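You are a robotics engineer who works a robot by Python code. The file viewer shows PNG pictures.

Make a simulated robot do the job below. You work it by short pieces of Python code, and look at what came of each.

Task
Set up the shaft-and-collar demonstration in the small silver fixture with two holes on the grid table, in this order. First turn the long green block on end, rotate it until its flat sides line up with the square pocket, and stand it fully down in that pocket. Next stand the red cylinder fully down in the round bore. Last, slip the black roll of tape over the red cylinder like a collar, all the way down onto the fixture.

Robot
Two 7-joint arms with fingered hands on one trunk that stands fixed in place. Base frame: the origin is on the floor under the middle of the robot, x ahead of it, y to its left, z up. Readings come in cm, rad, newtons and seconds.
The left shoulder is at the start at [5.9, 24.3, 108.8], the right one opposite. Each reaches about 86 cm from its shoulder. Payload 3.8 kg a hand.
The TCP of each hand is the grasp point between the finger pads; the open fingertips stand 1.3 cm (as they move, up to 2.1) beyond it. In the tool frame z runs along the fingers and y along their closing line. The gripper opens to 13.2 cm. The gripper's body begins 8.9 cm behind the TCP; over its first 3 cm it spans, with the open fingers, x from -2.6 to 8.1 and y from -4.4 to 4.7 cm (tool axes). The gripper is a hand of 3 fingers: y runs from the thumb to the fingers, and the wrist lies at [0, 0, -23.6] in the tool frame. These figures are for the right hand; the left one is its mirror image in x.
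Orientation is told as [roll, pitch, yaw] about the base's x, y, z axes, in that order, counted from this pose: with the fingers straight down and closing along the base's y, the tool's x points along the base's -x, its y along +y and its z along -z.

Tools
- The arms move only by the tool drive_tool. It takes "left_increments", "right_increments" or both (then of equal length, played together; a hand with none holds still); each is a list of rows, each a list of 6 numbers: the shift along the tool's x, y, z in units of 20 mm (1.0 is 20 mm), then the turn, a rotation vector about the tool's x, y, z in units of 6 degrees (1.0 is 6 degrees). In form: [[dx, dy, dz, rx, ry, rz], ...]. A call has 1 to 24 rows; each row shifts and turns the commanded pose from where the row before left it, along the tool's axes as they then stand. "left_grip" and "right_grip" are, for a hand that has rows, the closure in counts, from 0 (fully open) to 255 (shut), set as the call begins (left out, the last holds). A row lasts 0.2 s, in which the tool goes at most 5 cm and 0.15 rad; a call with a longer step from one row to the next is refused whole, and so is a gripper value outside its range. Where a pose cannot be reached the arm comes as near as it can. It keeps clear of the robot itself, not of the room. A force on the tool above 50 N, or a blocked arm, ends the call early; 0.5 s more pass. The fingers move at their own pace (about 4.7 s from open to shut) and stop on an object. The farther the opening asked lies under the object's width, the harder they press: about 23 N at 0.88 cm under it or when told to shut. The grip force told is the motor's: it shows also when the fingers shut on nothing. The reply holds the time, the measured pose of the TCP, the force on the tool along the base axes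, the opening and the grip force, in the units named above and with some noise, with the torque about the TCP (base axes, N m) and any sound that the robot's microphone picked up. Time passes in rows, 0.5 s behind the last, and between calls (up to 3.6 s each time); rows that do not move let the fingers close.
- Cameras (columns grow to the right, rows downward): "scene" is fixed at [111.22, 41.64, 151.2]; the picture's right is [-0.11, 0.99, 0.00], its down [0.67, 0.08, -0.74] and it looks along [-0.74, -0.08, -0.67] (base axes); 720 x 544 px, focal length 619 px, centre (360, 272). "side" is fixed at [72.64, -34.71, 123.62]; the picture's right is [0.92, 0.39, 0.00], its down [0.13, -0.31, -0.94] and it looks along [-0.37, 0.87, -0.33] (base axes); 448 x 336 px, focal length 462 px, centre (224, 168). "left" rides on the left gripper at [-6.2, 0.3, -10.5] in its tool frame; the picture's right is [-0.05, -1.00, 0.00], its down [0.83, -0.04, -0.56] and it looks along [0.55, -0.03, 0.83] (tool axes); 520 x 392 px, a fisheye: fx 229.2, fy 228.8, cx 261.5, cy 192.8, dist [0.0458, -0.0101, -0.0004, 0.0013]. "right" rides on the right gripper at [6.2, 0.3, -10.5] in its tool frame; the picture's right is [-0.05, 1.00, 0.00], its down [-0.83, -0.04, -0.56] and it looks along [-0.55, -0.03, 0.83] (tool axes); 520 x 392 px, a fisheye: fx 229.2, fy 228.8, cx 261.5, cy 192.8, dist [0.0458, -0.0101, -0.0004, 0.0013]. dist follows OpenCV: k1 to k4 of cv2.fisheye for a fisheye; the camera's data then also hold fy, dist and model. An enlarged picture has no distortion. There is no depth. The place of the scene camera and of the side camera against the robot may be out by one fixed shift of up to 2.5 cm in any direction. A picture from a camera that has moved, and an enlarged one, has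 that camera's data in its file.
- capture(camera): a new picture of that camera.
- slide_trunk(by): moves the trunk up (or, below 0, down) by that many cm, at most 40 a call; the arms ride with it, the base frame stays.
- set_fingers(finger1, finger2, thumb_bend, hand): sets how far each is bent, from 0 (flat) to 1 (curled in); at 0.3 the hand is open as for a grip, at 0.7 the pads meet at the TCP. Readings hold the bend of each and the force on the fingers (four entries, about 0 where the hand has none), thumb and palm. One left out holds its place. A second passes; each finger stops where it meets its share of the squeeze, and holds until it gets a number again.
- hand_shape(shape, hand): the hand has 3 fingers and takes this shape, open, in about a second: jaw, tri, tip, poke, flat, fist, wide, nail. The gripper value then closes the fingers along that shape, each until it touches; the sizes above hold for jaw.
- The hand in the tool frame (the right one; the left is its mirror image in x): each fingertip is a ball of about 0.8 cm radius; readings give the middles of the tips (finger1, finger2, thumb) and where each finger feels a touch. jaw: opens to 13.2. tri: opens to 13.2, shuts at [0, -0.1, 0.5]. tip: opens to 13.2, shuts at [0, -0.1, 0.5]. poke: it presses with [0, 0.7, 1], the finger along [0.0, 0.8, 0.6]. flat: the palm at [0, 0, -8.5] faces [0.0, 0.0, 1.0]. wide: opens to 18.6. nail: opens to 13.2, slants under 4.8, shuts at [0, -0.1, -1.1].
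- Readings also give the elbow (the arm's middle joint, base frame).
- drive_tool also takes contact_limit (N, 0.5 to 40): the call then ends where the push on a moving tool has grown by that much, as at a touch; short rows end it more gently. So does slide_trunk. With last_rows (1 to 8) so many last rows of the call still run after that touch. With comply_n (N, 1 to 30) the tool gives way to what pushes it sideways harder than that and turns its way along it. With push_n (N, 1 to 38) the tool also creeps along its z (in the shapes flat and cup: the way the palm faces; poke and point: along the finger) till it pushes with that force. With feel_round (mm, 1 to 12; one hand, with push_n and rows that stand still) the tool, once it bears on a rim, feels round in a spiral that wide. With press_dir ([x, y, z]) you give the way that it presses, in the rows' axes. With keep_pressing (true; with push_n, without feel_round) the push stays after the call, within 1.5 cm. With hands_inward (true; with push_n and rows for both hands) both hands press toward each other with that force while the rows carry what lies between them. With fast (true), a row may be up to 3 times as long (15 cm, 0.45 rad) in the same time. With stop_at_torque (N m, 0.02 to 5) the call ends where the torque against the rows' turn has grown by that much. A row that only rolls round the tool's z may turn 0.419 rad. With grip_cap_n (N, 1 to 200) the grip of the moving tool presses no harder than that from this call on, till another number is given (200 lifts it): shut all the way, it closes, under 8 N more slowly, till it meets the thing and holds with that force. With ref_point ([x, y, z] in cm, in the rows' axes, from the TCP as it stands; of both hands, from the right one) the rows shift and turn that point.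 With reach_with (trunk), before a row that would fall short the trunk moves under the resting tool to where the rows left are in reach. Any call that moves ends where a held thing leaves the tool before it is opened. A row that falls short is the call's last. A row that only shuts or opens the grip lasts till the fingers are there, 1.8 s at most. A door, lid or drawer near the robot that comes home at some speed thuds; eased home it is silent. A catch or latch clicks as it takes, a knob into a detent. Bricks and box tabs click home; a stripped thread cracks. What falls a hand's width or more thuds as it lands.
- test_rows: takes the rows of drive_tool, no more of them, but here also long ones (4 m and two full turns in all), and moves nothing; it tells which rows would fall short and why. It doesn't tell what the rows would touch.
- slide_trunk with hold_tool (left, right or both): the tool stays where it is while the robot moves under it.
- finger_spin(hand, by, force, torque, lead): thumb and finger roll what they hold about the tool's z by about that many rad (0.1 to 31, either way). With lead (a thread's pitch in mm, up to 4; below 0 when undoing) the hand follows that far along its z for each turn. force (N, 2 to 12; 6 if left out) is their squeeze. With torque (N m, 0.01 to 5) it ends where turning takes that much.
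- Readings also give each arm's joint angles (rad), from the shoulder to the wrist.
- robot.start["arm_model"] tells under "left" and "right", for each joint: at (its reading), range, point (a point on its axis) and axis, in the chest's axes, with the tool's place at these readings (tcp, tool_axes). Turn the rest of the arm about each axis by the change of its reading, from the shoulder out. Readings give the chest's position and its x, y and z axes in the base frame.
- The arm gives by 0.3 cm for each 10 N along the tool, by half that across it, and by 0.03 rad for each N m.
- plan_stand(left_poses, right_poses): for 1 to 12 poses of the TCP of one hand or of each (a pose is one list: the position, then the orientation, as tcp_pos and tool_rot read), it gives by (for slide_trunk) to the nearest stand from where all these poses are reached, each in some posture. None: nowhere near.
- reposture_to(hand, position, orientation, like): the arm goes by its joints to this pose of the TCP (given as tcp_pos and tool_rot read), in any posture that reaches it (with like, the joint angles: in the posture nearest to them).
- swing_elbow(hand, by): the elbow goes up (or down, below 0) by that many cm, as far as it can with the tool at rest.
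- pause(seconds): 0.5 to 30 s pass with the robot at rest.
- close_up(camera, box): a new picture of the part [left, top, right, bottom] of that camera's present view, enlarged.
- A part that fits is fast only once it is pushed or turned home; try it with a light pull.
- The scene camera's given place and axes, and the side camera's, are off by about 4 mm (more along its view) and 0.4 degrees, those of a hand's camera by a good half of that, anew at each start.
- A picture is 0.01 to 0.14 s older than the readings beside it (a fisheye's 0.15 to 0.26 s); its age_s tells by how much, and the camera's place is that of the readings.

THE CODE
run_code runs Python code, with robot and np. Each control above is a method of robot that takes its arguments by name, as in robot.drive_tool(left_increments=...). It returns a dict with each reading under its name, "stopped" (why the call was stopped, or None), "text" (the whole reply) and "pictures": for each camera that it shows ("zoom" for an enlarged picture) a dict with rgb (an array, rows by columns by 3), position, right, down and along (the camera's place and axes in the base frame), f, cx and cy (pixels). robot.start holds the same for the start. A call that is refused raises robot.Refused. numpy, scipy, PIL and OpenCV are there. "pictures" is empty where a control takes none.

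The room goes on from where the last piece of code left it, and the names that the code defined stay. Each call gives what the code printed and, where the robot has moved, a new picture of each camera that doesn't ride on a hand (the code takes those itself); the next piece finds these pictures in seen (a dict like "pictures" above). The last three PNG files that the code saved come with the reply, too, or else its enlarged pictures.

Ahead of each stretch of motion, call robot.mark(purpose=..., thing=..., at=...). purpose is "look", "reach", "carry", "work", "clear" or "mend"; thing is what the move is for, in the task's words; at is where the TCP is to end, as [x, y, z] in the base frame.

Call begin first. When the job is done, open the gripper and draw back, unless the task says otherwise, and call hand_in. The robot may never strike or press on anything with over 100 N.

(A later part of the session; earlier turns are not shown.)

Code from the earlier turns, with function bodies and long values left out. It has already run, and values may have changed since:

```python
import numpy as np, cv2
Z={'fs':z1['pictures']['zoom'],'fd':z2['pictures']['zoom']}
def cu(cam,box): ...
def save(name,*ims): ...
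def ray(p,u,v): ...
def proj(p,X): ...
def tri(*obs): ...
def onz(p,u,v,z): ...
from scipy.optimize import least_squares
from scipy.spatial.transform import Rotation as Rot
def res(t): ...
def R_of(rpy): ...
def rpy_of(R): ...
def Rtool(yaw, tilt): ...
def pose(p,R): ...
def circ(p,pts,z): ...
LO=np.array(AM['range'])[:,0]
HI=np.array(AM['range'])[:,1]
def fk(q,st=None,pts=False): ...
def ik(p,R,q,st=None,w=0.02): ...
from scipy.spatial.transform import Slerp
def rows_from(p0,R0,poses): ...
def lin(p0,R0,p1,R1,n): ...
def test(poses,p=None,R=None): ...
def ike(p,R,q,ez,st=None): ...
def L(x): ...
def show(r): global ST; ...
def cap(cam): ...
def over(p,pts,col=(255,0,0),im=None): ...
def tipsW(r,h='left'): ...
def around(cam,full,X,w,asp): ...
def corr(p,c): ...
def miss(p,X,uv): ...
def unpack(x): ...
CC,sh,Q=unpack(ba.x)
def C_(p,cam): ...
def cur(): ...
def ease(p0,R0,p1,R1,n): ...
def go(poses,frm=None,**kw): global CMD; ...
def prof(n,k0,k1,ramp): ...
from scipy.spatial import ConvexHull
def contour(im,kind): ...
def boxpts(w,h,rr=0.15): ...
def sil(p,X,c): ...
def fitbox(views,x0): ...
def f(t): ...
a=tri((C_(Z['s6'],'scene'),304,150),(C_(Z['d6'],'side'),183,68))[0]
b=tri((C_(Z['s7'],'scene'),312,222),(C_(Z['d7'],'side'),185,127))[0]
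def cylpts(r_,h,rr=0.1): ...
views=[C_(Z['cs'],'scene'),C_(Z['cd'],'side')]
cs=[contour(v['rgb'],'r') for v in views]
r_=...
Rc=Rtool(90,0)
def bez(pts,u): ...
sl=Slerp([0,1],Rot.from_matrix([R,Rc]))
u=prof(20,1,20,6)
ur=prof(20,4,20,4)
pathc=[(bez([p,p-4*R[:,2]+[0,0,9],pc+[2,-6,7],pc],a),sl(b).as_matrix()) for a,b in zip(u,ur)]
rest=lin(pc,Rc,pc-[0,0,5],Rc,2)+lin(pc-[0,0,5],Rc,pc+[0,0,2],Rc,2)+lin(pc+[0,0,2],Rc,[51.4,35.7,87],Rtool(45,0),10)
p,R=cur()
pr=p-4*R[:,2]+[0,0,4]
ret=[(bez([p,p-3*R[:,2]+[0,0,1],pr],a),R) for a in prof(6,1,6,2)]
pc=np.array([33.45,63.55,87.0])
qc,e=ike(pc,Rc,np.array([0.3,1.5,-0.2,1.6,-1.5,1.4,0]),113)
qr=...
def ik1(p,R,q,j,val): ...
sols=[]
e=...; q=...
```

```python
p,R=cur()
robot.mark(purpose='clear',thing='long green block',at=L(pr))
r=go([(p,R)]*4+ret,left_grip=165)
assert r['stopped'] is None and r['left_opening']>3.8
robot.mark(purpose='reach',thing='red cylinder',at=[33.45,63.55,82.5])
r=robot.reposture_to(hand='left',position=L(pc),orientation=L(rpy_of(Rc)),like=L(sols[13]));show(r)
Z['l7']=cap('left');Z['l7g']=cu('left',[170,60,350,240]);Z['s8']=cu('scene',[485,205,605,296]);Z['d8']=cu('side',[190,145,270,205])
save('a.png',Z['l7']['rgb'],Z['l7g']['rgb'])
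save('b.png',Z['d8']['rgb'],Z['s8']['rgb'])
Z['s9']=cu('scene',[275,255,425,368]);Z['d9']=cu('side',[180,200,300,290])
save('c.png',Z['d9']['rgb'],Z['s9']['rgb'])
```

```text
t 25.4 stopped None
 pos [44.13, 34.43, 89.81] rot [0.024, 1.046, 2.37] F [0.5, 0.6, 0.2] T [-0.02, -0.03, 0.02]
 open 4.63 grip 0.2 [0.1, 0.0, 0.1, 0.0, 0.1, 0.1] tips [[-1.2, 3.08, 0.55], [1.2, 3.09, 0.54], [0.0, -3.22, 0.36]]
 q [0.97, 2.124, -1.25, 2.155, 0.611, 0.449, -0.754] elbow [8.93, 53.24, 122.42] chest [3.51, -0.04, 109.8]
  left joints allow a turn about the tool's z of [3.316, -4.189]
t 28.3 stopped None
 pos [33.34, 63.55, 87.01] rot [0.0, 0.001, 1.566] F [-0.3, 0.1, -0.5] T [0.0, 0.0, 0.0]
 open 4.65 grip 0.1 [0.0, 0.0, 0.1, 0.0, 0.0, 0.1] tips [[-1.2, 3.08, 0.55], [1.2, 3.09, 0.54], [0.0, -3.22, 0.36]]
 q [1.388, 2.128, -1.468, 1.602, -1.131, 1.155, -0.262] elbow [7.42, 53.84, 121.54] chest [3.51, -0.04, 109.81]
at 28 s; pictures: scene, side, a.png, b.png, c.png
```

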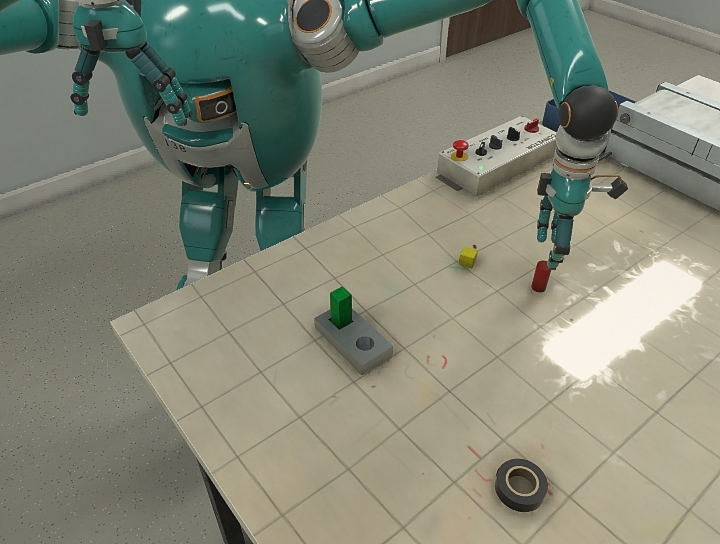

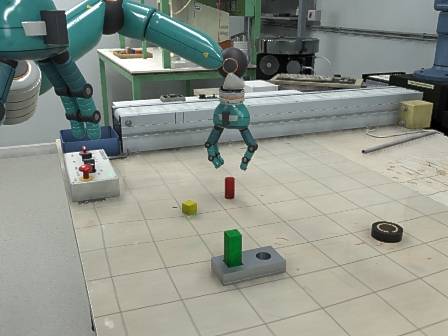

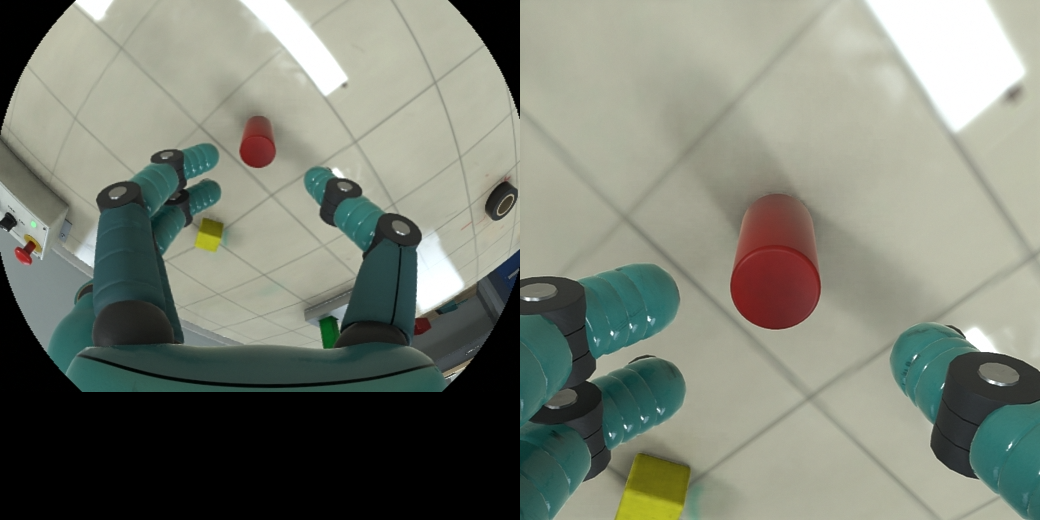

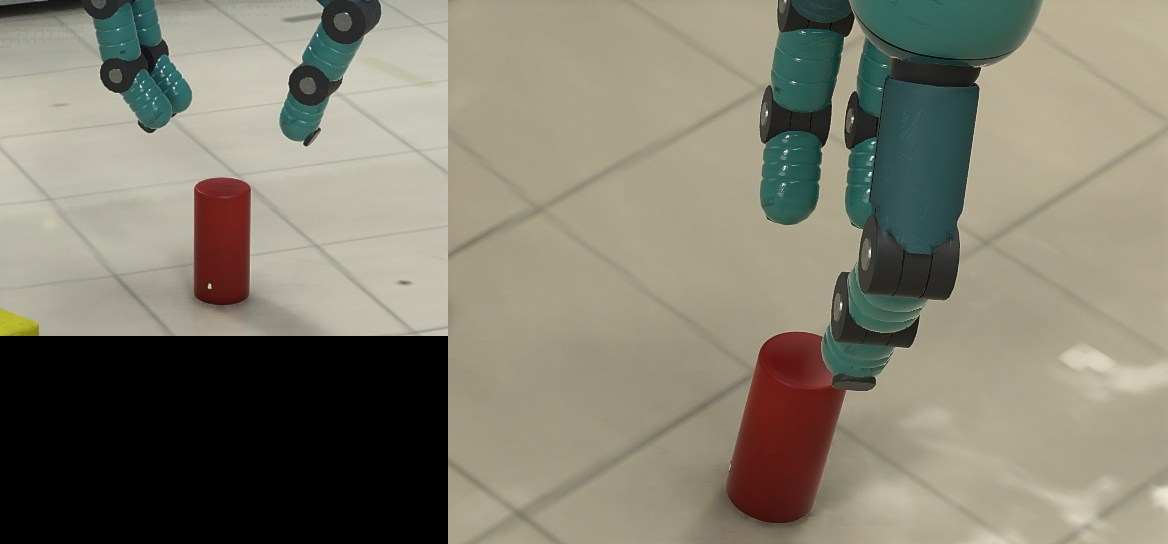

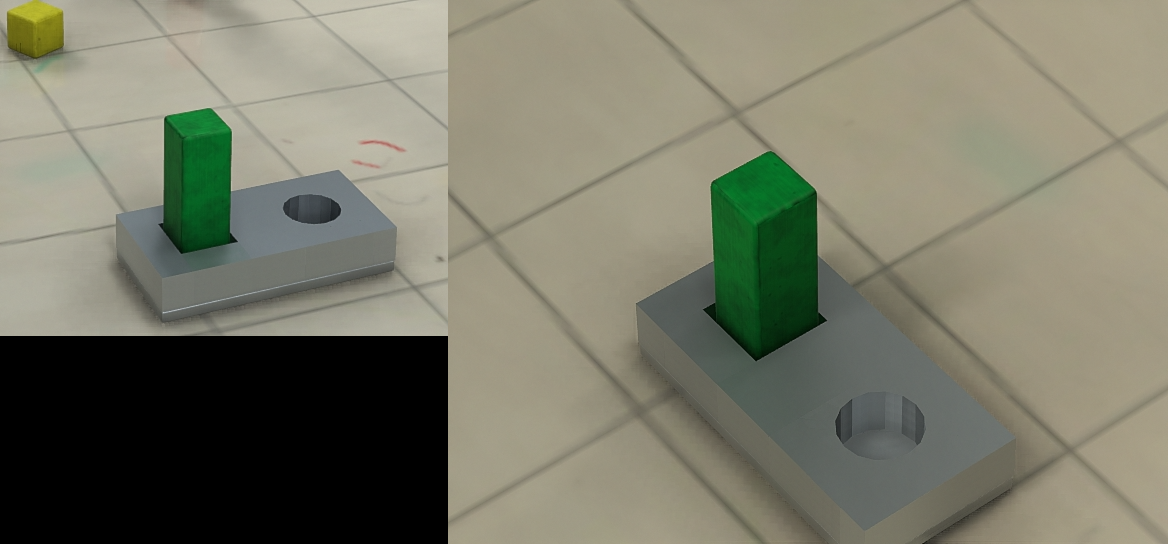

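```python
p,R=cur();s8=C_(Z['s8'],'scene');d8=C_(Z['d8'],'side')
print(tipsW(ST))
print('f2',tri((s8,341,196),(d8,154,112))[0],'f1',tri((s8,426,201),(d8,174,96))[0],'th',tri((s8,408,350),(d8,299,122))[0],'cyl',Q['cyl'])
for pic in (Z['l7g'],C_(Z['l7g'],'left')):
    for z in (82.9,83.2): print(z,circ(pic,[(211,286),(301,286),(256,329),(256,245)],z)[0])
    print('tips',[onz(pic,*uv,86.47) for uv in ((125,297),(135,388),(407,358))])
```

```text
[[30.27 64.76 86.46]
 [30.24 62.36 86.47]
 [36.56 63.53 86.65]]
f2 [30.53 62.74 86.34] f1 [30.5  65.04 86.36] th [36.91 63.82 86.44] cyl [33.52 63.55 82.97]
82.9 [33.1  63.54  1.24]
83.2 [33.1  63.67  1.22]
tips [array([30.34, 64.77, 86.47]), array([30.37, 62.48, 86.47]), array([36.55, 63.6 , 86.47])]
82.9 [32.94 63.65  1.26]
83.2 [32.94 63.78  1.24]
tips [array([30.14, 64.87, 86.47]), array([30.16, 62.53, 86.47]), array([36.47, 63.66, 86.47])]
at 28 s; pictures: none, as the robot has not moved
```

```python
p,R=cur()
r=go(ease(p,R,[33.29,63.45,82.3],Rc,7),left_grip=188,contact_limit=3)
Z['l8g']=cu('left',[190,100,330,240]);Z['s10']=cu('scene',[485,215,605,306]);Z['d10']=cu('side',[190,150,270,210])
save('a.png',Z['l8g']['rgb'])
save('b.png',Z['d10']['rgb'],Z['s10']['rgb'])
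```

```text
t 30.8 stopped None
 pos [33.27, 63.49, 82.39] rot [0.002, 0.0, 1.576] F [-0.3, -0.1, 0.5] T [0.02, 0.04, 0.01]
 open 3.55 grip 0.1 [0.0, 0.1, 0.0, 0.0, 0.1, 0.0] tips [[-1.2, 2.46, 0.45], [1.23, 2.47, 0.52], [0.05, -2.58, 0.35]]
 q [1.328, 2.07, -1.531, 1.604, -1.126, 1.021, -0.251] elbow [9.3, 54.22, 120.5] chest [3.51, -0.04, 109.81]
  left joints allow a turn about the tool's z of [2.793, -3.142]
at 31 s; pictures: scene, side, a.png, b.png
```

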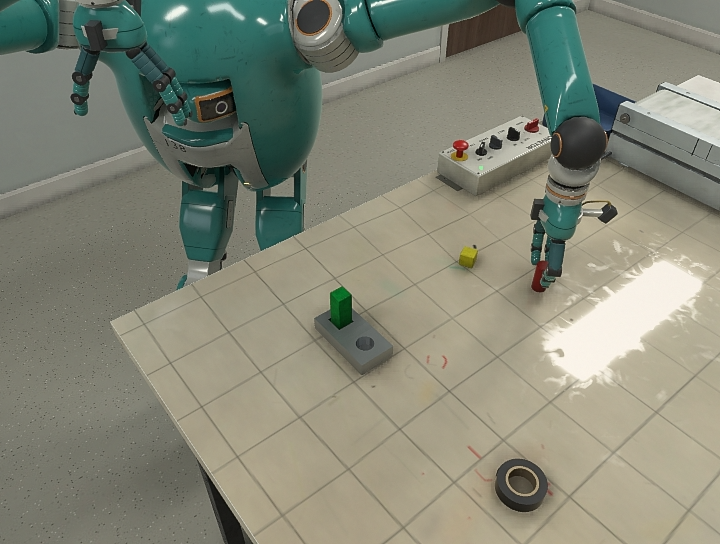

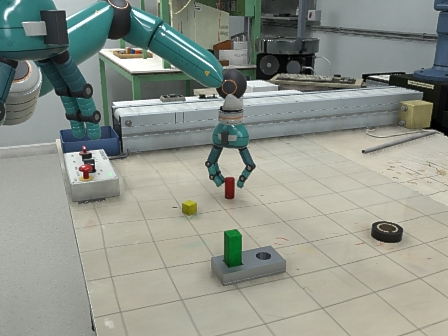

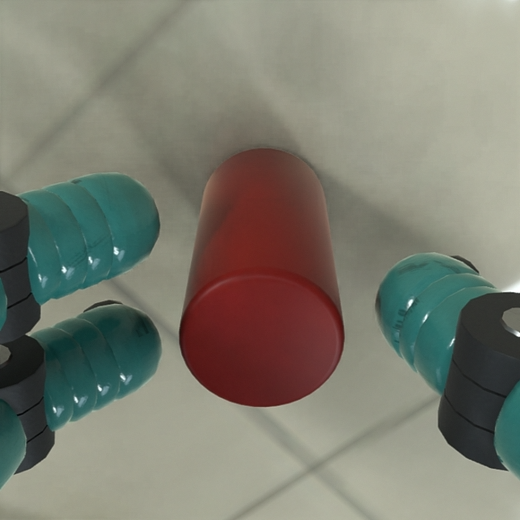

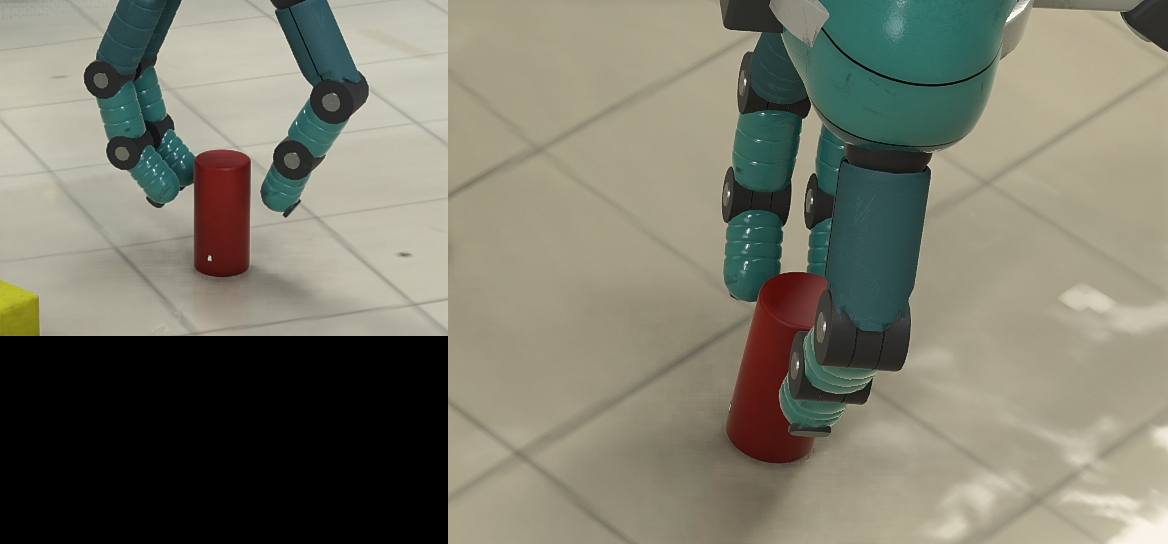

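```python
p,R=cur();s8=C_(Z['s10'],'scene');d8=C_(Z['d10'],'side')
print(tipsW(ST))
print('f2',tri((s8,304,274),(d8,162,186))[0],'th',tri((s8,364,398),(d8,280,193))[0],'cyl',Q['cyl'])
for pic in (Z['l8g'],):
    for z in (83.0,83.2,83.4): print(z,circ(pic,[(179,338),(345,338),(262,407),(262,267)],z)[0])
    print('tips',[onz(pic,*uv,81.9) for uv in ((106,222),(114,350),(429,306))])
    print('base far edge',onz(pic,267,149,78.2))
```

```text
[[30.8  64.68 81.94]
 [30.81 62.25 81.87]
 [35.85 63.45 82.03]]
f2 [31.02 62.58 81.67] th [36.18 63.7  81.78] cyl [33.52 63.55 82.97]
83.0 [33.28 63.35  1.24]
83.2 [33.27 63.48  1.22]
83.4 [33.26 63.61  1.19]
tips [array([30.84, 64.63, 81.9 ]), array([30.85, 62.3 , 81.9 ]), array([35.96, 63.46, 81.9 ])]
base far edge [33.28 64.59 78.2 ]
at 31 s; pictures: none, as the robot has not moved
```

```python
p,R=cur();pp=p+[0.1,-0.08,0]
r=go([(pp,R)]*7,left_grip=255,grip_cap_n=12)
Z['l9g']=cu('left',[190,100,330,240]);Z['s11']=cu('scene',[485,215,605,306]);Z['d11']=cu('side',[190,150,270,210])
save('a.png',Z['l9g']['rgb'])
save('b.png',Z['d11']['rgb'],Z['s11']['rgb'])
p,R=cur();Rb=Rtool(45,0)
ph=np.array([51.42,35.55,p[2]+2.3+1.4])
sl=Slerp([0,1],Rot.from_matrix([R,Rb]))
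n=18;u=prof(n,3,17,5);up=prof(n,1,7,3);dn=prof(n,12,18,3);top=p[2]+7
pathb=[(np.array([*(p[:2]+(ph-p)[:2]*u[k]),p[2]+(top-p[2])*up[k]+(ph[2]-top)*dn[k]]),sl(u[k]).as_matrix()) for k in range(n)]
print(test(pathb,p,R)['text'])
q=np.array(ST['left_joint angles'])
for pp,RR in pathb:
    q,e=ik(pp,RR,q);print(pp,q)
```

```text
t 32.3 stopped None
 pos [33.51, 63.42, 82.29] rot [0.001, 0.0, 1.576] F [-0.3, 0.3, 0.5] T [0.01, 0.0, 0.07]
 open 1.92 grip 12.2 [4.7, 4.7, 0.1, 0.0, 9.0, 0.1] tips [[-1.16, 1.59, 0.45], [1.16, 1.6, 0.46], [-0.01, -1.72, 0.28]]
 q [1.328, 2.068, -1.529, 1.606, -1.129, 1.021, -0.246] elbow [9.3, 54.22, 120.5] chest [3.51, -0.04, 109.81]
  left_mean force [-0.01, -0.02, 0.15]
  left_touch [[-0.81, 1.2, 0.47], [0.82, 1.19, 0.54], [0.01, -1.09, 0.32]]
  right_mean force [0.02, -0.14, 0.33]
  left joints allow a turn about the tool's z of [2.793, -3.142]
every row is in reach
left fingertips at the last pose, as now bent (base frame): [[51.1, 37.5, 85.5], [49.4, 35.8, 85.5], [52.6, 34.3, 85.7]]
[33.51 63.42 82.76] [ 1.33  2.07 -1.52  1.6  -1.13  1.03 -0.25]
[33.51 63.42 83.69] [ 1.34  2.09 -1.51  1.61 -1.13  1.06 -0.25]
[33.84 62.91 85.09] [ 1.36  2.1  -1.48  1.62 -1.14  1.1  -0.24]
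[34.49 61.9  86.49] [ 1.37  2.11 -1.44  1.64 -1.15  1.15 -0.23]
[35.46 60.38 87.89] [ 1.39  2.11 -1.39  1.67 -1.18  1.2  -0.21]
[36.77 58.35 88.82] [ 1.42  2.09 -1.35  1.71 -1.2   1.24 -0.19]
[38.39 55.82 89.29] [ 1.44  2.05 -1.3   1.75 -1.24  1.28 -0.17]
[40.02 53.29 89.29] [ 1.46  2.   -1.27  1.77 -1.27  1.3  -0.15]
[41.65 50.75 89.29] [ 1.48  1.95 -1.24  1.79 -1.3   1.34 -0.13]
[43.28 48.22 89.29] [ 1.51  1.88 -1.22  1.8  -1.33  1.37 -0.12]
[44.91 45.68 89.29] [ 1.54  1.81 -1.21  1.8  -1.36  1.4  -0.12]
[46.54 43.15 89.07] [ 1.56  1.73 -1.2   1.8  -1.38  1.43 -0.12]
[48.16 40.62 88.63] [ 1.59  1.65 -1.19  1.78 -1.41  1.45 -0.12]
[49.47 38.59 87.97] [ 1.6   1.58 -1.2   1.76 -1.44  1.46 -0.13]
[50.44 37.07 87.31] [ 1.61  1.53 -1.2   1.74 -1.46  1.46 -0.14]
[51.09 36.06 86.65] [ 1.61  1.5  -1.21  1.73 -1.47  1.46 -0.15]
[51.42 35.55 86.21] [ 1.61  1.48 -1.21  1.72 -1.48  1.45 -0.16]
[51.42 35.55 85.99] [ 1.61  1.47 -1.21  1.72 -1.48  1.45 -0.16]
at 32 s; pictures: scene, side, a.png, b.png
```

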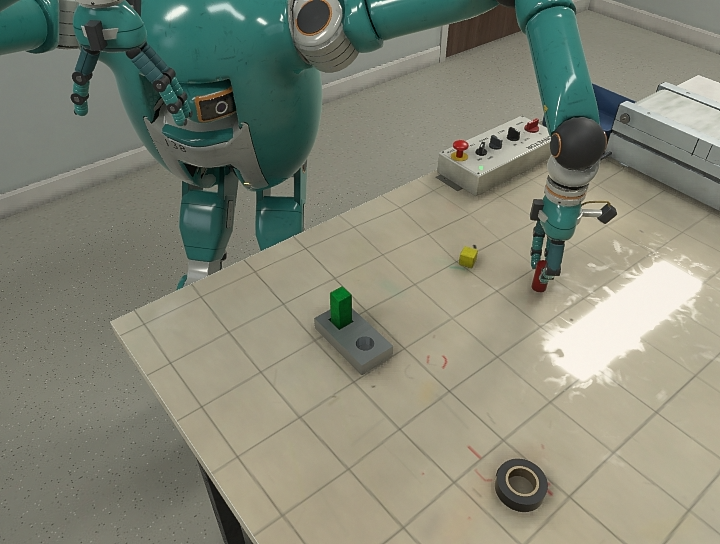

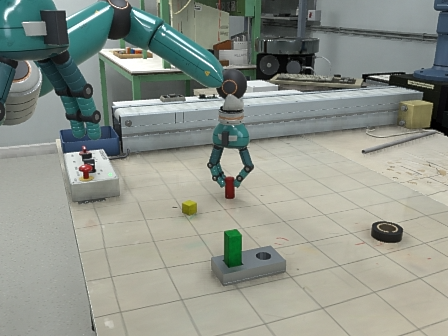

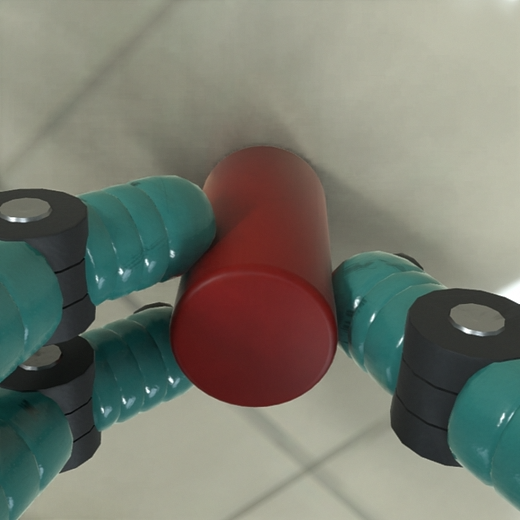

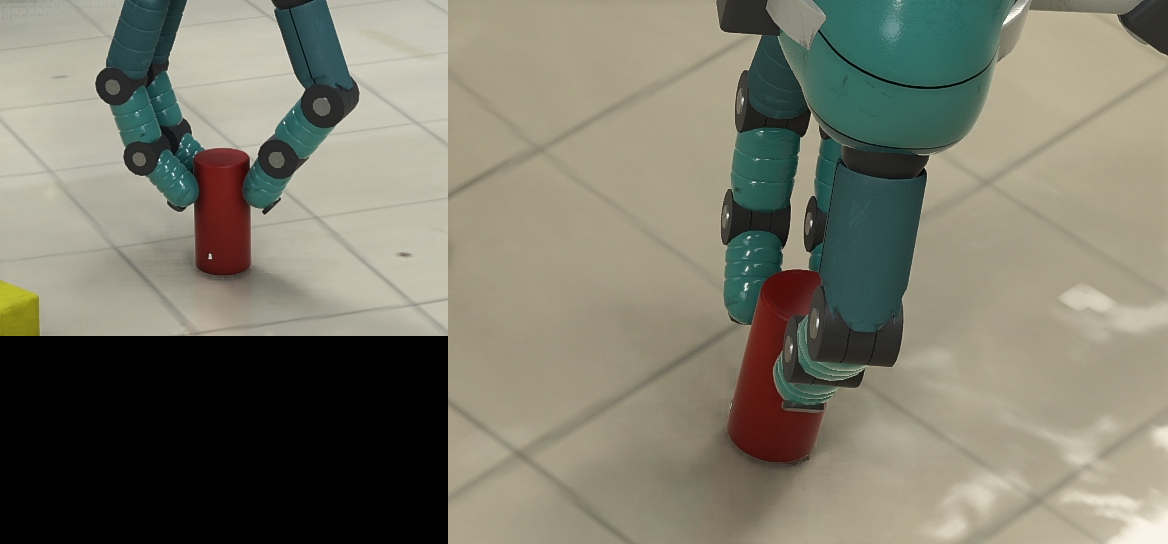

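```python
robot.mark(purpose='carry',thing='red cylinder',at=[51.42,35.55,82.7])
r=go(pathb)
Z['l10g']=cu('left',[170,70,350,250]);Z['s12']=cu('scene',[300,280,420,371]);Z['d12']=cu('side',[218,206,308,274])
save('a.png',Z['l10g']['rgb'])
save('b.png',Z['d12']['rgb'],Z['s12']['rgb'])
```

```text
t 36.2 stopped None
 pos [51.47, 35.48, 85.94] rot [-0.008, -0.001, 0.785] F [0.0, -0.5, -0.8] T [0.02, 0.03, 0.04]
 open 1.89 grip 11.8 [4.8, 4.9, 0.0, 0.1, 9.3, 0.0] tips [[-1.16, 1.59, 0.45], [1.16, 1.6, 0.46], [-0.01, -1.72, 0.28]]
 q [1.606, 1.477, -1.211, 1.724, -1.487, 1.436, -0.154] elbow [25.52, 50.79, 112.83] chest [3.51, -0.04, 109.81]
  left_touch [[-0.78, 1.11, 0.49], [0.85, 1.19, 0.48], [0.02, -0.93, 0.32]]
  left joints allow a turn about the tool's z of [2.793, -3.142]
at 36 s; pictures: scene, side, a.png, b.png
```

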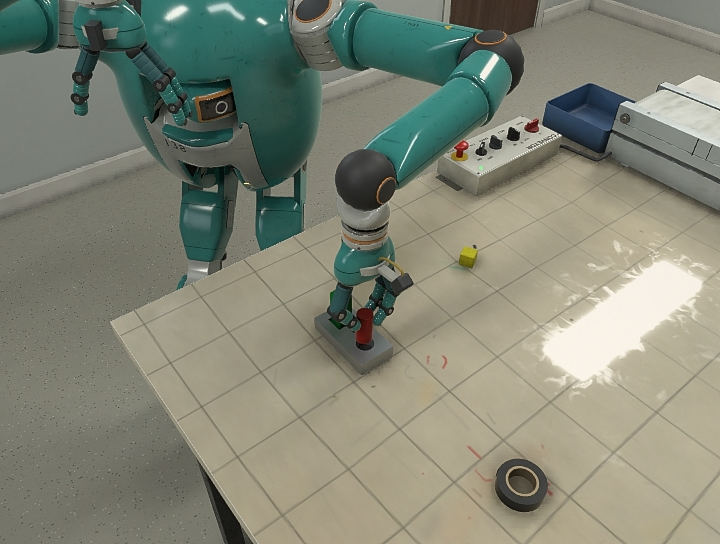

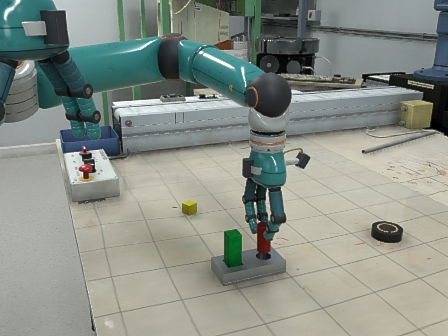

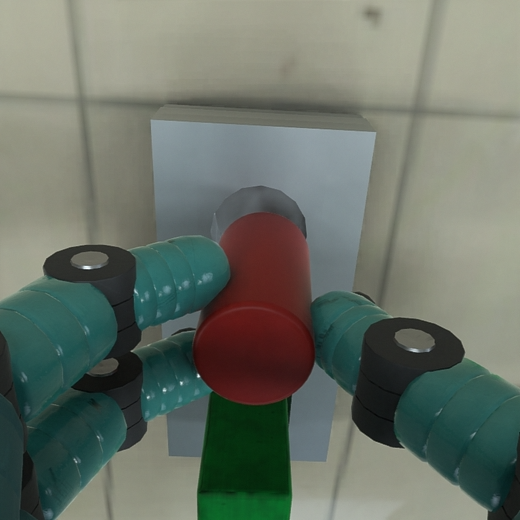

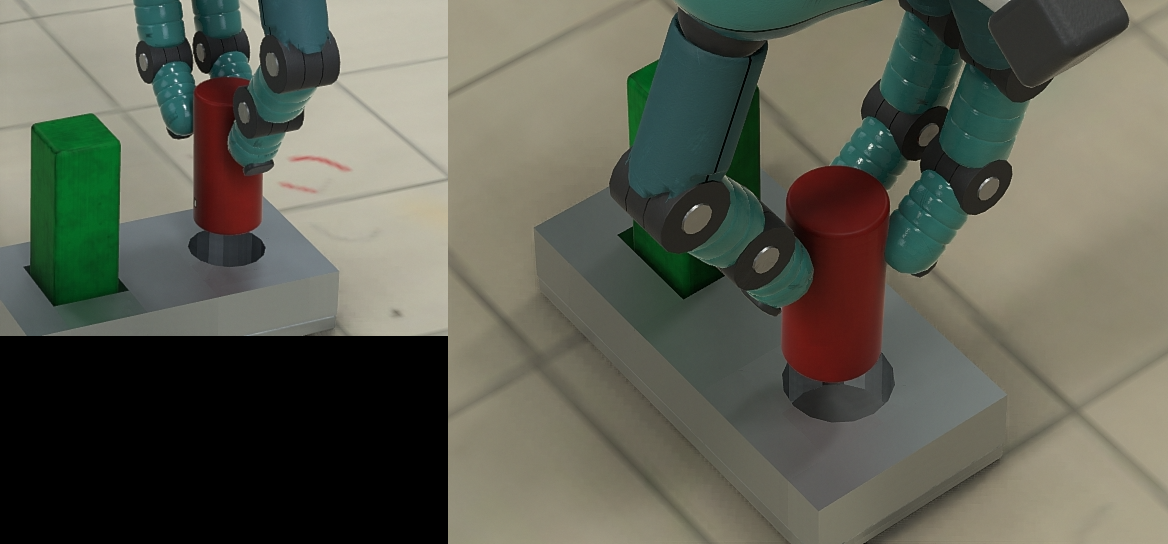

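```python
def fitcyl(views,x0):
    cs=[contour(v['rgb'],'r') for v in views]
    def f(x):
        X=cylpts(x[5],x[6])@Rot.from_rotvec([x[3],x[4],0]).as_matrix().T+x[:3];return np.concatenate([sil(v,X,c) for v,c in zip(views,cs)])
    r_=least_squares(f,x0,loss='cauchy',f_scale=3);r_=least_squares(f,r_.x,loss='cauchy',f_scale=.7);return r_.x,np.median(np.abs(r_.fun))
vs=[C_(Z['s12'],'scene'),C_(Z['d12'],'side')]
x,e=fitcyl(vs,[51.6,35.5,81.6,0,0,1.23,5]);print(x[:3],np.degrees(x[3:5]),x[5:],e,'bore',Q['bore'],tri((vs[0],390.5,382),(vs[1],227,247.5)))
print(onz(Z['l10g'],258,231,80.4),circ(Z['l10g'],[(210,231),(259,186),(307,230),(228,196),(290,198)],80.4))
ims=[]
for v in vs:
    im=v['rgb'].copy();U=proj(v,cylpts(x[5],x[6])@Rot.from_rotvec([x[3],x[4],0]).as_matrix().T+x[:3]);cv2.polylines(im,[np.round(U[ConvexHull(U).vertices]).astype(np.int32)],True,(255,255,0),1);ims.append(im)
save('a.png',*ims)
```

```text
[51.66 35.45 81.52] [-2.   -4.49] [1.1  5.26] 0.8763146534018489 bore [51.55 35.62 80.34] (array([51.56, 35.64, 80.3 ]), [np.float64(0.021115990289668127), np.float64(0.021115990289673685)])
[51.32 35.73 80.4 ] (array([51.25, 35.64,  1.42]), array([-0.  ,  0.  ,  0.01,  0.01, -0.01]))
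at 36 s; pictures: a.png
```

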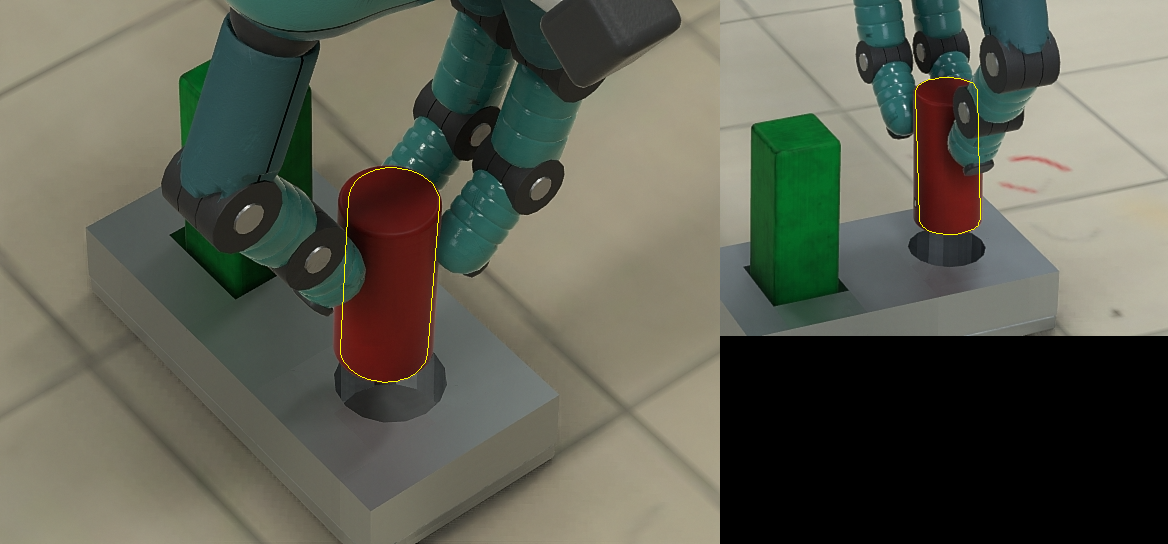

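```python
def contour(im,kind):
    a=im.astype(float);r_,g_,b_=a[...,0],a[...,1],a[...,2]
    if kind=='g': m=(g_>1.5*r_+8)&(g_>1.5*b_+3)
    if kind=='r': m=(r_>1.25*g_+4)&(r_>1.2*b_+4)
    m=cv2.morphologyEx(m.astype(np.uint8),cv2.MORPH_OPEN,np.ones((3,3)))
    c=max(cv2.findContours(m,cv2.RETR_EXTERNAL,cv2.CHAIN_APPROX_NONE)[0],key=cv2.contourArea)[:,0].astype(float)
    return c[::3]
x,e=fitcyl(vs,[51.6,35.5,81.6,0,0,1.23,5]);print(x[:3],np.degrees(x[3:5]),x[5:],e);xc=x
hv=dict(Z['l10g']);hv['position']=hv['position']+(np.array([51.555,35.63,80.33])-[51.25,35.64,80.4])
x2,e=fitcyl(vs+[hv],x);print(x2[:3],np.degrees(x2[3:5]),x2[5:],e)
ims=[]
for v in vs+[hv]:
    im=v['rgb'].copy();U=proj(v,cylpts(x[5],x[6])@Rot.from_rotvec([x[3],x[4],0]).as_matrix().T+x[:3]);cv2.polylines(im,[np.round(U[ConvexHull(U).vertices]).astype(np.int32)],True,(255,255,0),1);ims.append(im)
save('a.png',*ims)
```

```text
[51.61 35.42 81.6 ] [-1.4  -2.78] [1.22 5.17] 0.6757434460309071
[51.6  35.45 81.56] [-1.34 -2.87] [1.2  5.19] 1.0242548193568837
at 36 s; pictures: a.png
```

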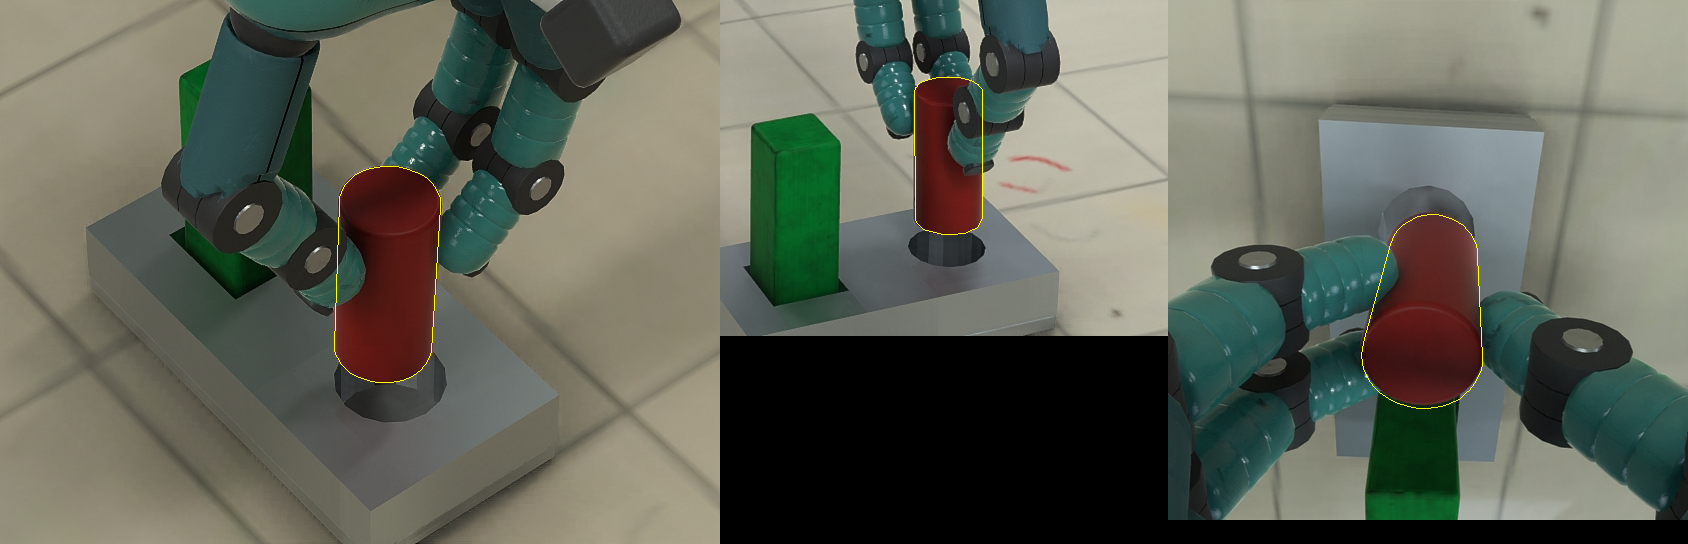

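```python
p,R=cur();b0=p+np.array([0.05,-0.05,-4.2]);cb=R.T@(b0-p)
R1=Rot.from_rotvec(np.radians([1.4,2.4,0])).as_matrix()@R
sl=Slerp([0,1],Rot.from_matrix([R,R1]))
dz=[0.2,0.45,0.7,0.95,1.2,1.45,1.8,2.2,2.55,2.8,2.95,3.05,3.15,3.25,3.35,3.45,3.55,3.65]
path=[]
for i,d in enumerate(dz):
    u=min(1,(i+1)/3);RR=sl(u).as_matrix();path.append((b0+u*np.array([-0.05,0.19,0])-[0,0,d]-RR@cb,RR))
robot.mark(purpose='carry',thing='red cylinder',at=L(path[12][0]))
r=go(path,contact_limit=4)
Z['l11g']=cu('left',[170,70,350,250]);Z['s13']=cu('scene',[300,280,420,371]);Z['d13']=cu('side',[218,206,308,274])
save('a.png',Z['l11g']['rgb'])
save('b.png',Z['d13']['rgb'],Z['s13']['rgb'])
```

```text
t 39.9 stopped stopped in row 16 (left hand): the force on the tool changed by as much as was asked; the commanded pose now lies on the row's line, as far along as the tool got
 pos [51.49, 35.58, 82.81] rot [0.044, 0.009, 0.786] F [-0.1, 0.5, 0.9] T [0.0, 0.0, -0.02]
 open 1.76 grip 11.8 [5.2, 5.0, 0.0, 0.0, 9.4, 0.0] tips [[-1.16, 1.59, 0.45], [1.16, 1.6, 0.46], [0.06, -1.69, 0.42]]
 q [1.576, 1.415, -1.237, 1.672, -1.522, 1.44, -0.157] elbow [26.78, 49.7, 111.46] chest [3.5, -0.04, 109.81]
  left_touch [[-0.78, 1.15, 0.41], [0.8, 1.2, 0.55], [0.08, -1.01, 0.41]]
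  left joints allow a turn about the tool's z of [2.793, -3.142]
  stopped in row 16 (left hand) the force on the tool changed by as much as was asked; the commanded pose now lies on the row's line, as far along as the tool got
at 40 s; pictures: scene, side, a.png, b.png
```

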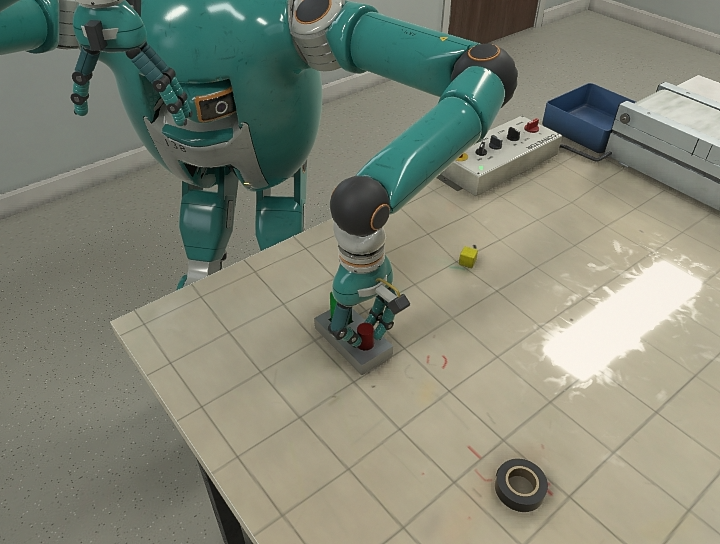

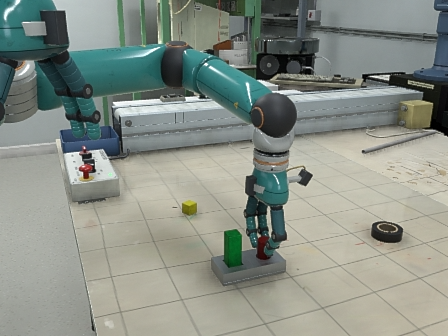

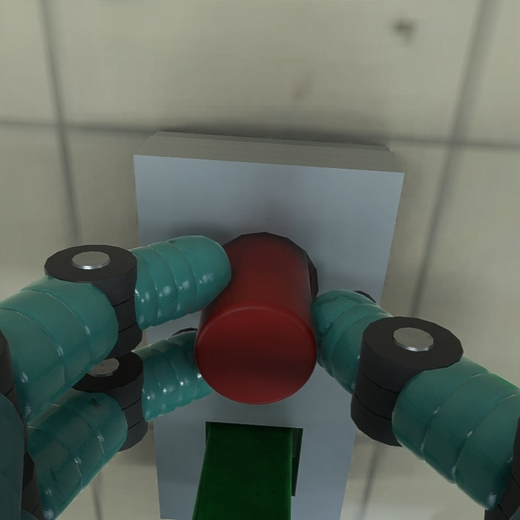

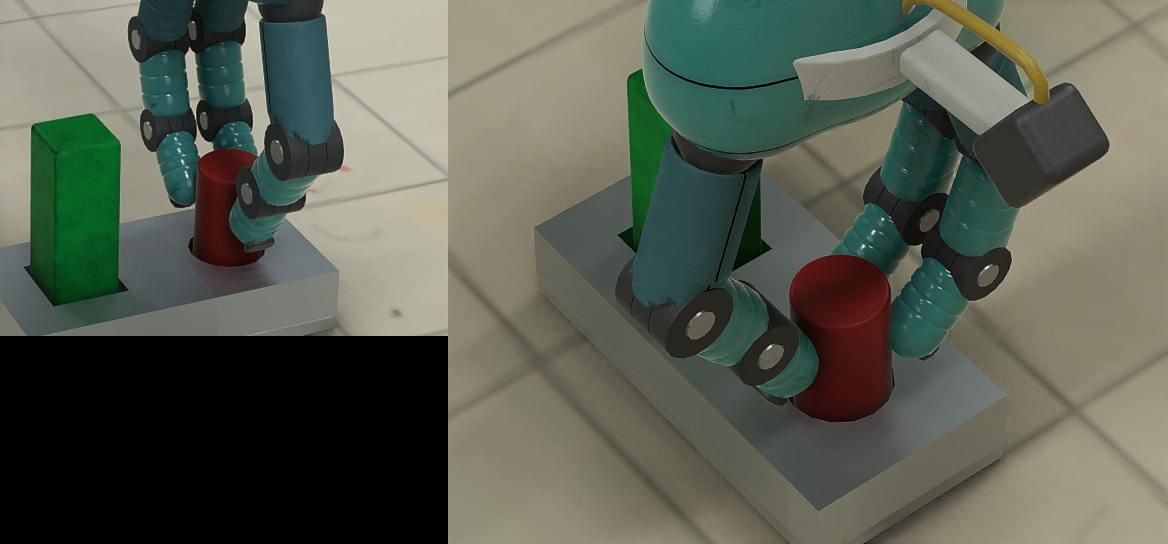

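```python
ts=C_(Z['ts'],'scene');td=C_(Z['td'],'side')
c,_=circ(ts,[(210,220),(335,113),(516,275),(390,390),(245,146),(300,362)],Q['tape'][2]);print(c,Q['tape'])
for v,uv in ((ts,(378,435)),(ts,(260,385)),(td,(240,231)),(td,(174,218))):
    print([ (round(z,1),round(float(np.linalg.norm(onz(v,*uv,z)[:2]-c[:2])),2)) for z in (78.0,78.1,78.2,78.3)])
print('seam',np.linalg.norm(onz(td,178,173,80.01)[:2]-c[:2]),np.linalg.norm(onz(td,240,184,80.01)[:2]-c[:2]))
tc=np.array([71.15,57.5,79.1]);hd=27.;ha=np.array([np.cos(np.radians(hd)),np.sin(np.radians(hd)),0])
p,R=cur()
for t in (21,23,24,25,26,28):
    Rt=Rtool(hd,t);pt=tc-0.2*ha;pt[2]=79.9
    print(t,test([(p+[0,0,6],R),(pt+[0,0,5]-ha,Rt),(pt,Rt),(pt+[0,0,6],Rt)],p,R)['text'].split('\n')[0],ik(pt,Rt,np.array(ST['left_joint angles'])))
```

```text
[71.35 57.56  3.11] [71.38 57.55 80.01]
[(78.0, 3.09), (78.1, 3.13), (78.2, 3.18), (78.3, 3.23)]
[(78.0, 2.95), (78.1, 3.0), (78.2, 3.06), (78.3, 3.11)]
[(78.0, 2.95), (78.1, 3.13), (78.2, 3.32), (78.3, 3.51)]
[(78.0, 2.89), (78.1, 3.08), (78.2, 3.26), (78.3, 3.45)]
seam 3.271632061350458 3.1657520983271223
21 left hand would fall short: row 3, 4 (row 3: the arm is stretched; short by 4.3 cm and 0.0 rad; the last pose is in reach with the trunk moved by -5.0 cm; with reach_with the robot looks for a place from which the rows are in reach) (array([ 1.66,  0.94, -1.5 ,  0.19, -1.27,  1.02, -1.49]), np.float64(0.9987320786740036))
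23 left hand would fall short: row 3, 4 (row 3: the arm is stretched; short by 1.7 cm and 0.0 rad; another posture of the arm reaches the last pose; with reach_with the robot looks for a place from which the rows are in reach) (array([ 1.66,  0.94, -1.48,  0.19, -1.29,  0.99, -1.49]), np.float64(0.41084303871080863))
24 left hand would fall short: row 3 (row 3: the arm is stretched; short by 0.6 cm and 0.0 rad; another posture of the arm reaches the last pose; with reach_with the robot looks for a place from which the rows are in reach) (array([ 1.65,  0.94, -1.43,  0.19, -1.34,  0.99, -1.49]), np.float64(0.11953516564152672))
25 every row is in reach (array([ 1.6 ,  1.  , -1.23,  0.35, -1.57,  0.98, -1.38]), np.float64(0.00042844467114019506))
26 every row is in reach (array([ 1.58,  1.05, -1.23,  0.45, -1.59,  0.96, -1.31]), np.float64(0.00024201822778798044))
28 every row is in reach (array([ 1.55,  1.11, -1.25,  0.59, -1.63,  0.91, -1.22]), np.float64(0.00014580638075287734))
at 40 s; pictures: scene, side
```

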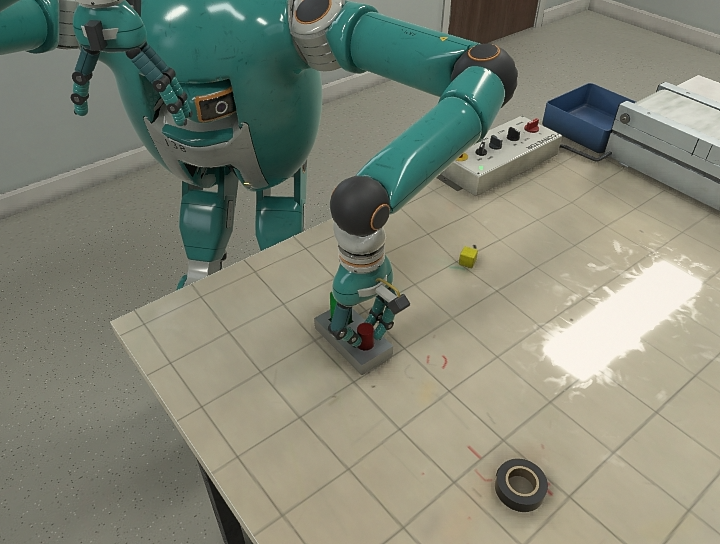

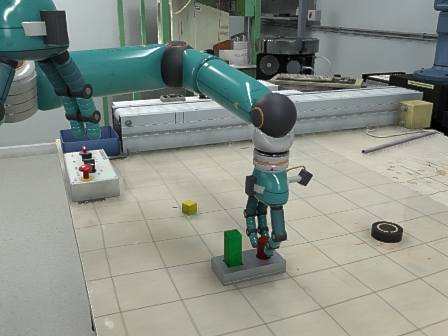

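```python
p,R=cur();Rt=Rtool(hd,21);pt=tc-0.17*ha;pt[2]=79.9
phov=pt+[0,0,14.5]-2.5*ha
sl=Slerp([0,1],Rot.from_matrix([R,Rt]))
n=19;u=prof(n,8,19,4);up=prof(n,4,16,3)
patht=[(np.array([*(p[:2]+(phov-p)[:2]*u[k]),p[2]+(phov[2]-p[2])*up[k]]),sl(u[k]).as_matrix()) for k in range(n)]
print(np.array([a for a,b in patht])[3:11])
tt=test(patht,p,R)['text'];print(tt);assert tt.startswith('every')
robot.mark(purpose='reach',thing='black roll of tape',at=L(pt))
r=go(patht,left_grip=100)
assert r['stopped'] is None
r=robot.slide_trunk(by=-10);show(r);print(r['chest axes'],r['right_tcp_pos'])
Z['l12']=cap('left');Z['l12g']=cu('left',[150,30,370,250]);Z['s14']=cu('scene',[440,400,600,521]);Z['d14']=cu('side',[325,175,435,257])
save('a.png',Z['l12']['rgb'],Z['l12g']['rgb'])
save('b.png',Z['d14']['rgb'],Z['s14']['rgb'])
Z['s15']=cu('scene',[300,280,420,371]);Z['d15']=cu('side',[208,216,298,284])
save('c.png',Z['d15']['rgb'],Z['s15']['rgb'])
```

```text
[[51.49 35.58 83.16]
 [51.49 35.58 83.86]
 [51.49 35.58 84.92]
 [51.49 35.58 85.97]
 [51.97 36.16 87.02]
 [52.93 37.31 88.08]
 [54.37 39.03 89.13]
 [56.29 41.33 90.19]]
every row is in reach
left fingertips at the last pose, as now bent (base frame): [[69.3, 58.3, 94.3], [67.3, 57.3, 93.4], [69.7, 54.8, 93.9]]
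t 45.4 stopped None
 pos [68.9, 56.06, 94.32] rot [0.004, -0.36, 0.468] F [-0.7, 0.1, 0.2] T [0.0, 0.0, 0.02]
 open 7.86 grip 0.1 [0.1, 0.0, 0.0, 0.1, 0.0, 0.0] tips [[-1.18, 4.65, 0.52], [1.19, 4.75, 0.48], [0.05, -4.87, 0.41]]
 q [1.796, 1.185, -1.152, 0.588, -1.7, 1.34, -1.281] elbow [32.96, 43.79, 113.03] chest [3.51, -0.05, 109.81]
  left joints allow a turn about the tool's z of [1.745, -4.189]
t 47.8 stopped None
 pos [68.81, 56.43, 84.32] rot [0.008, -0.361, 0.468] F [-0.5, 0.5, -0.4] T [0.02, -0.01, -0.01]
 open 7.86 grip 0.0 [0.0, 0.0, 0.0, 0.0, 0.0, 0.0] tips [[-1.18, 4.65, 0.52], [1.19, 4.75, 0.48], [0.05, -4.87, 0.41]]
 q [1.855, 1.346, -1.056, 0.82, -1.747, 1.377, -1.182] elbow [32.34, 46.92, 102.35] chest [5.62, -0.02, 99.92]
[[0.8415, 0.0, -0.5403], [0.0, 1.0, 0.0], [0.5403, 0.0, 0.8415]] [37.19, 1.0, 98.99]
at 48 s; pictures: scene, side, a.png, b.png, c.png
```

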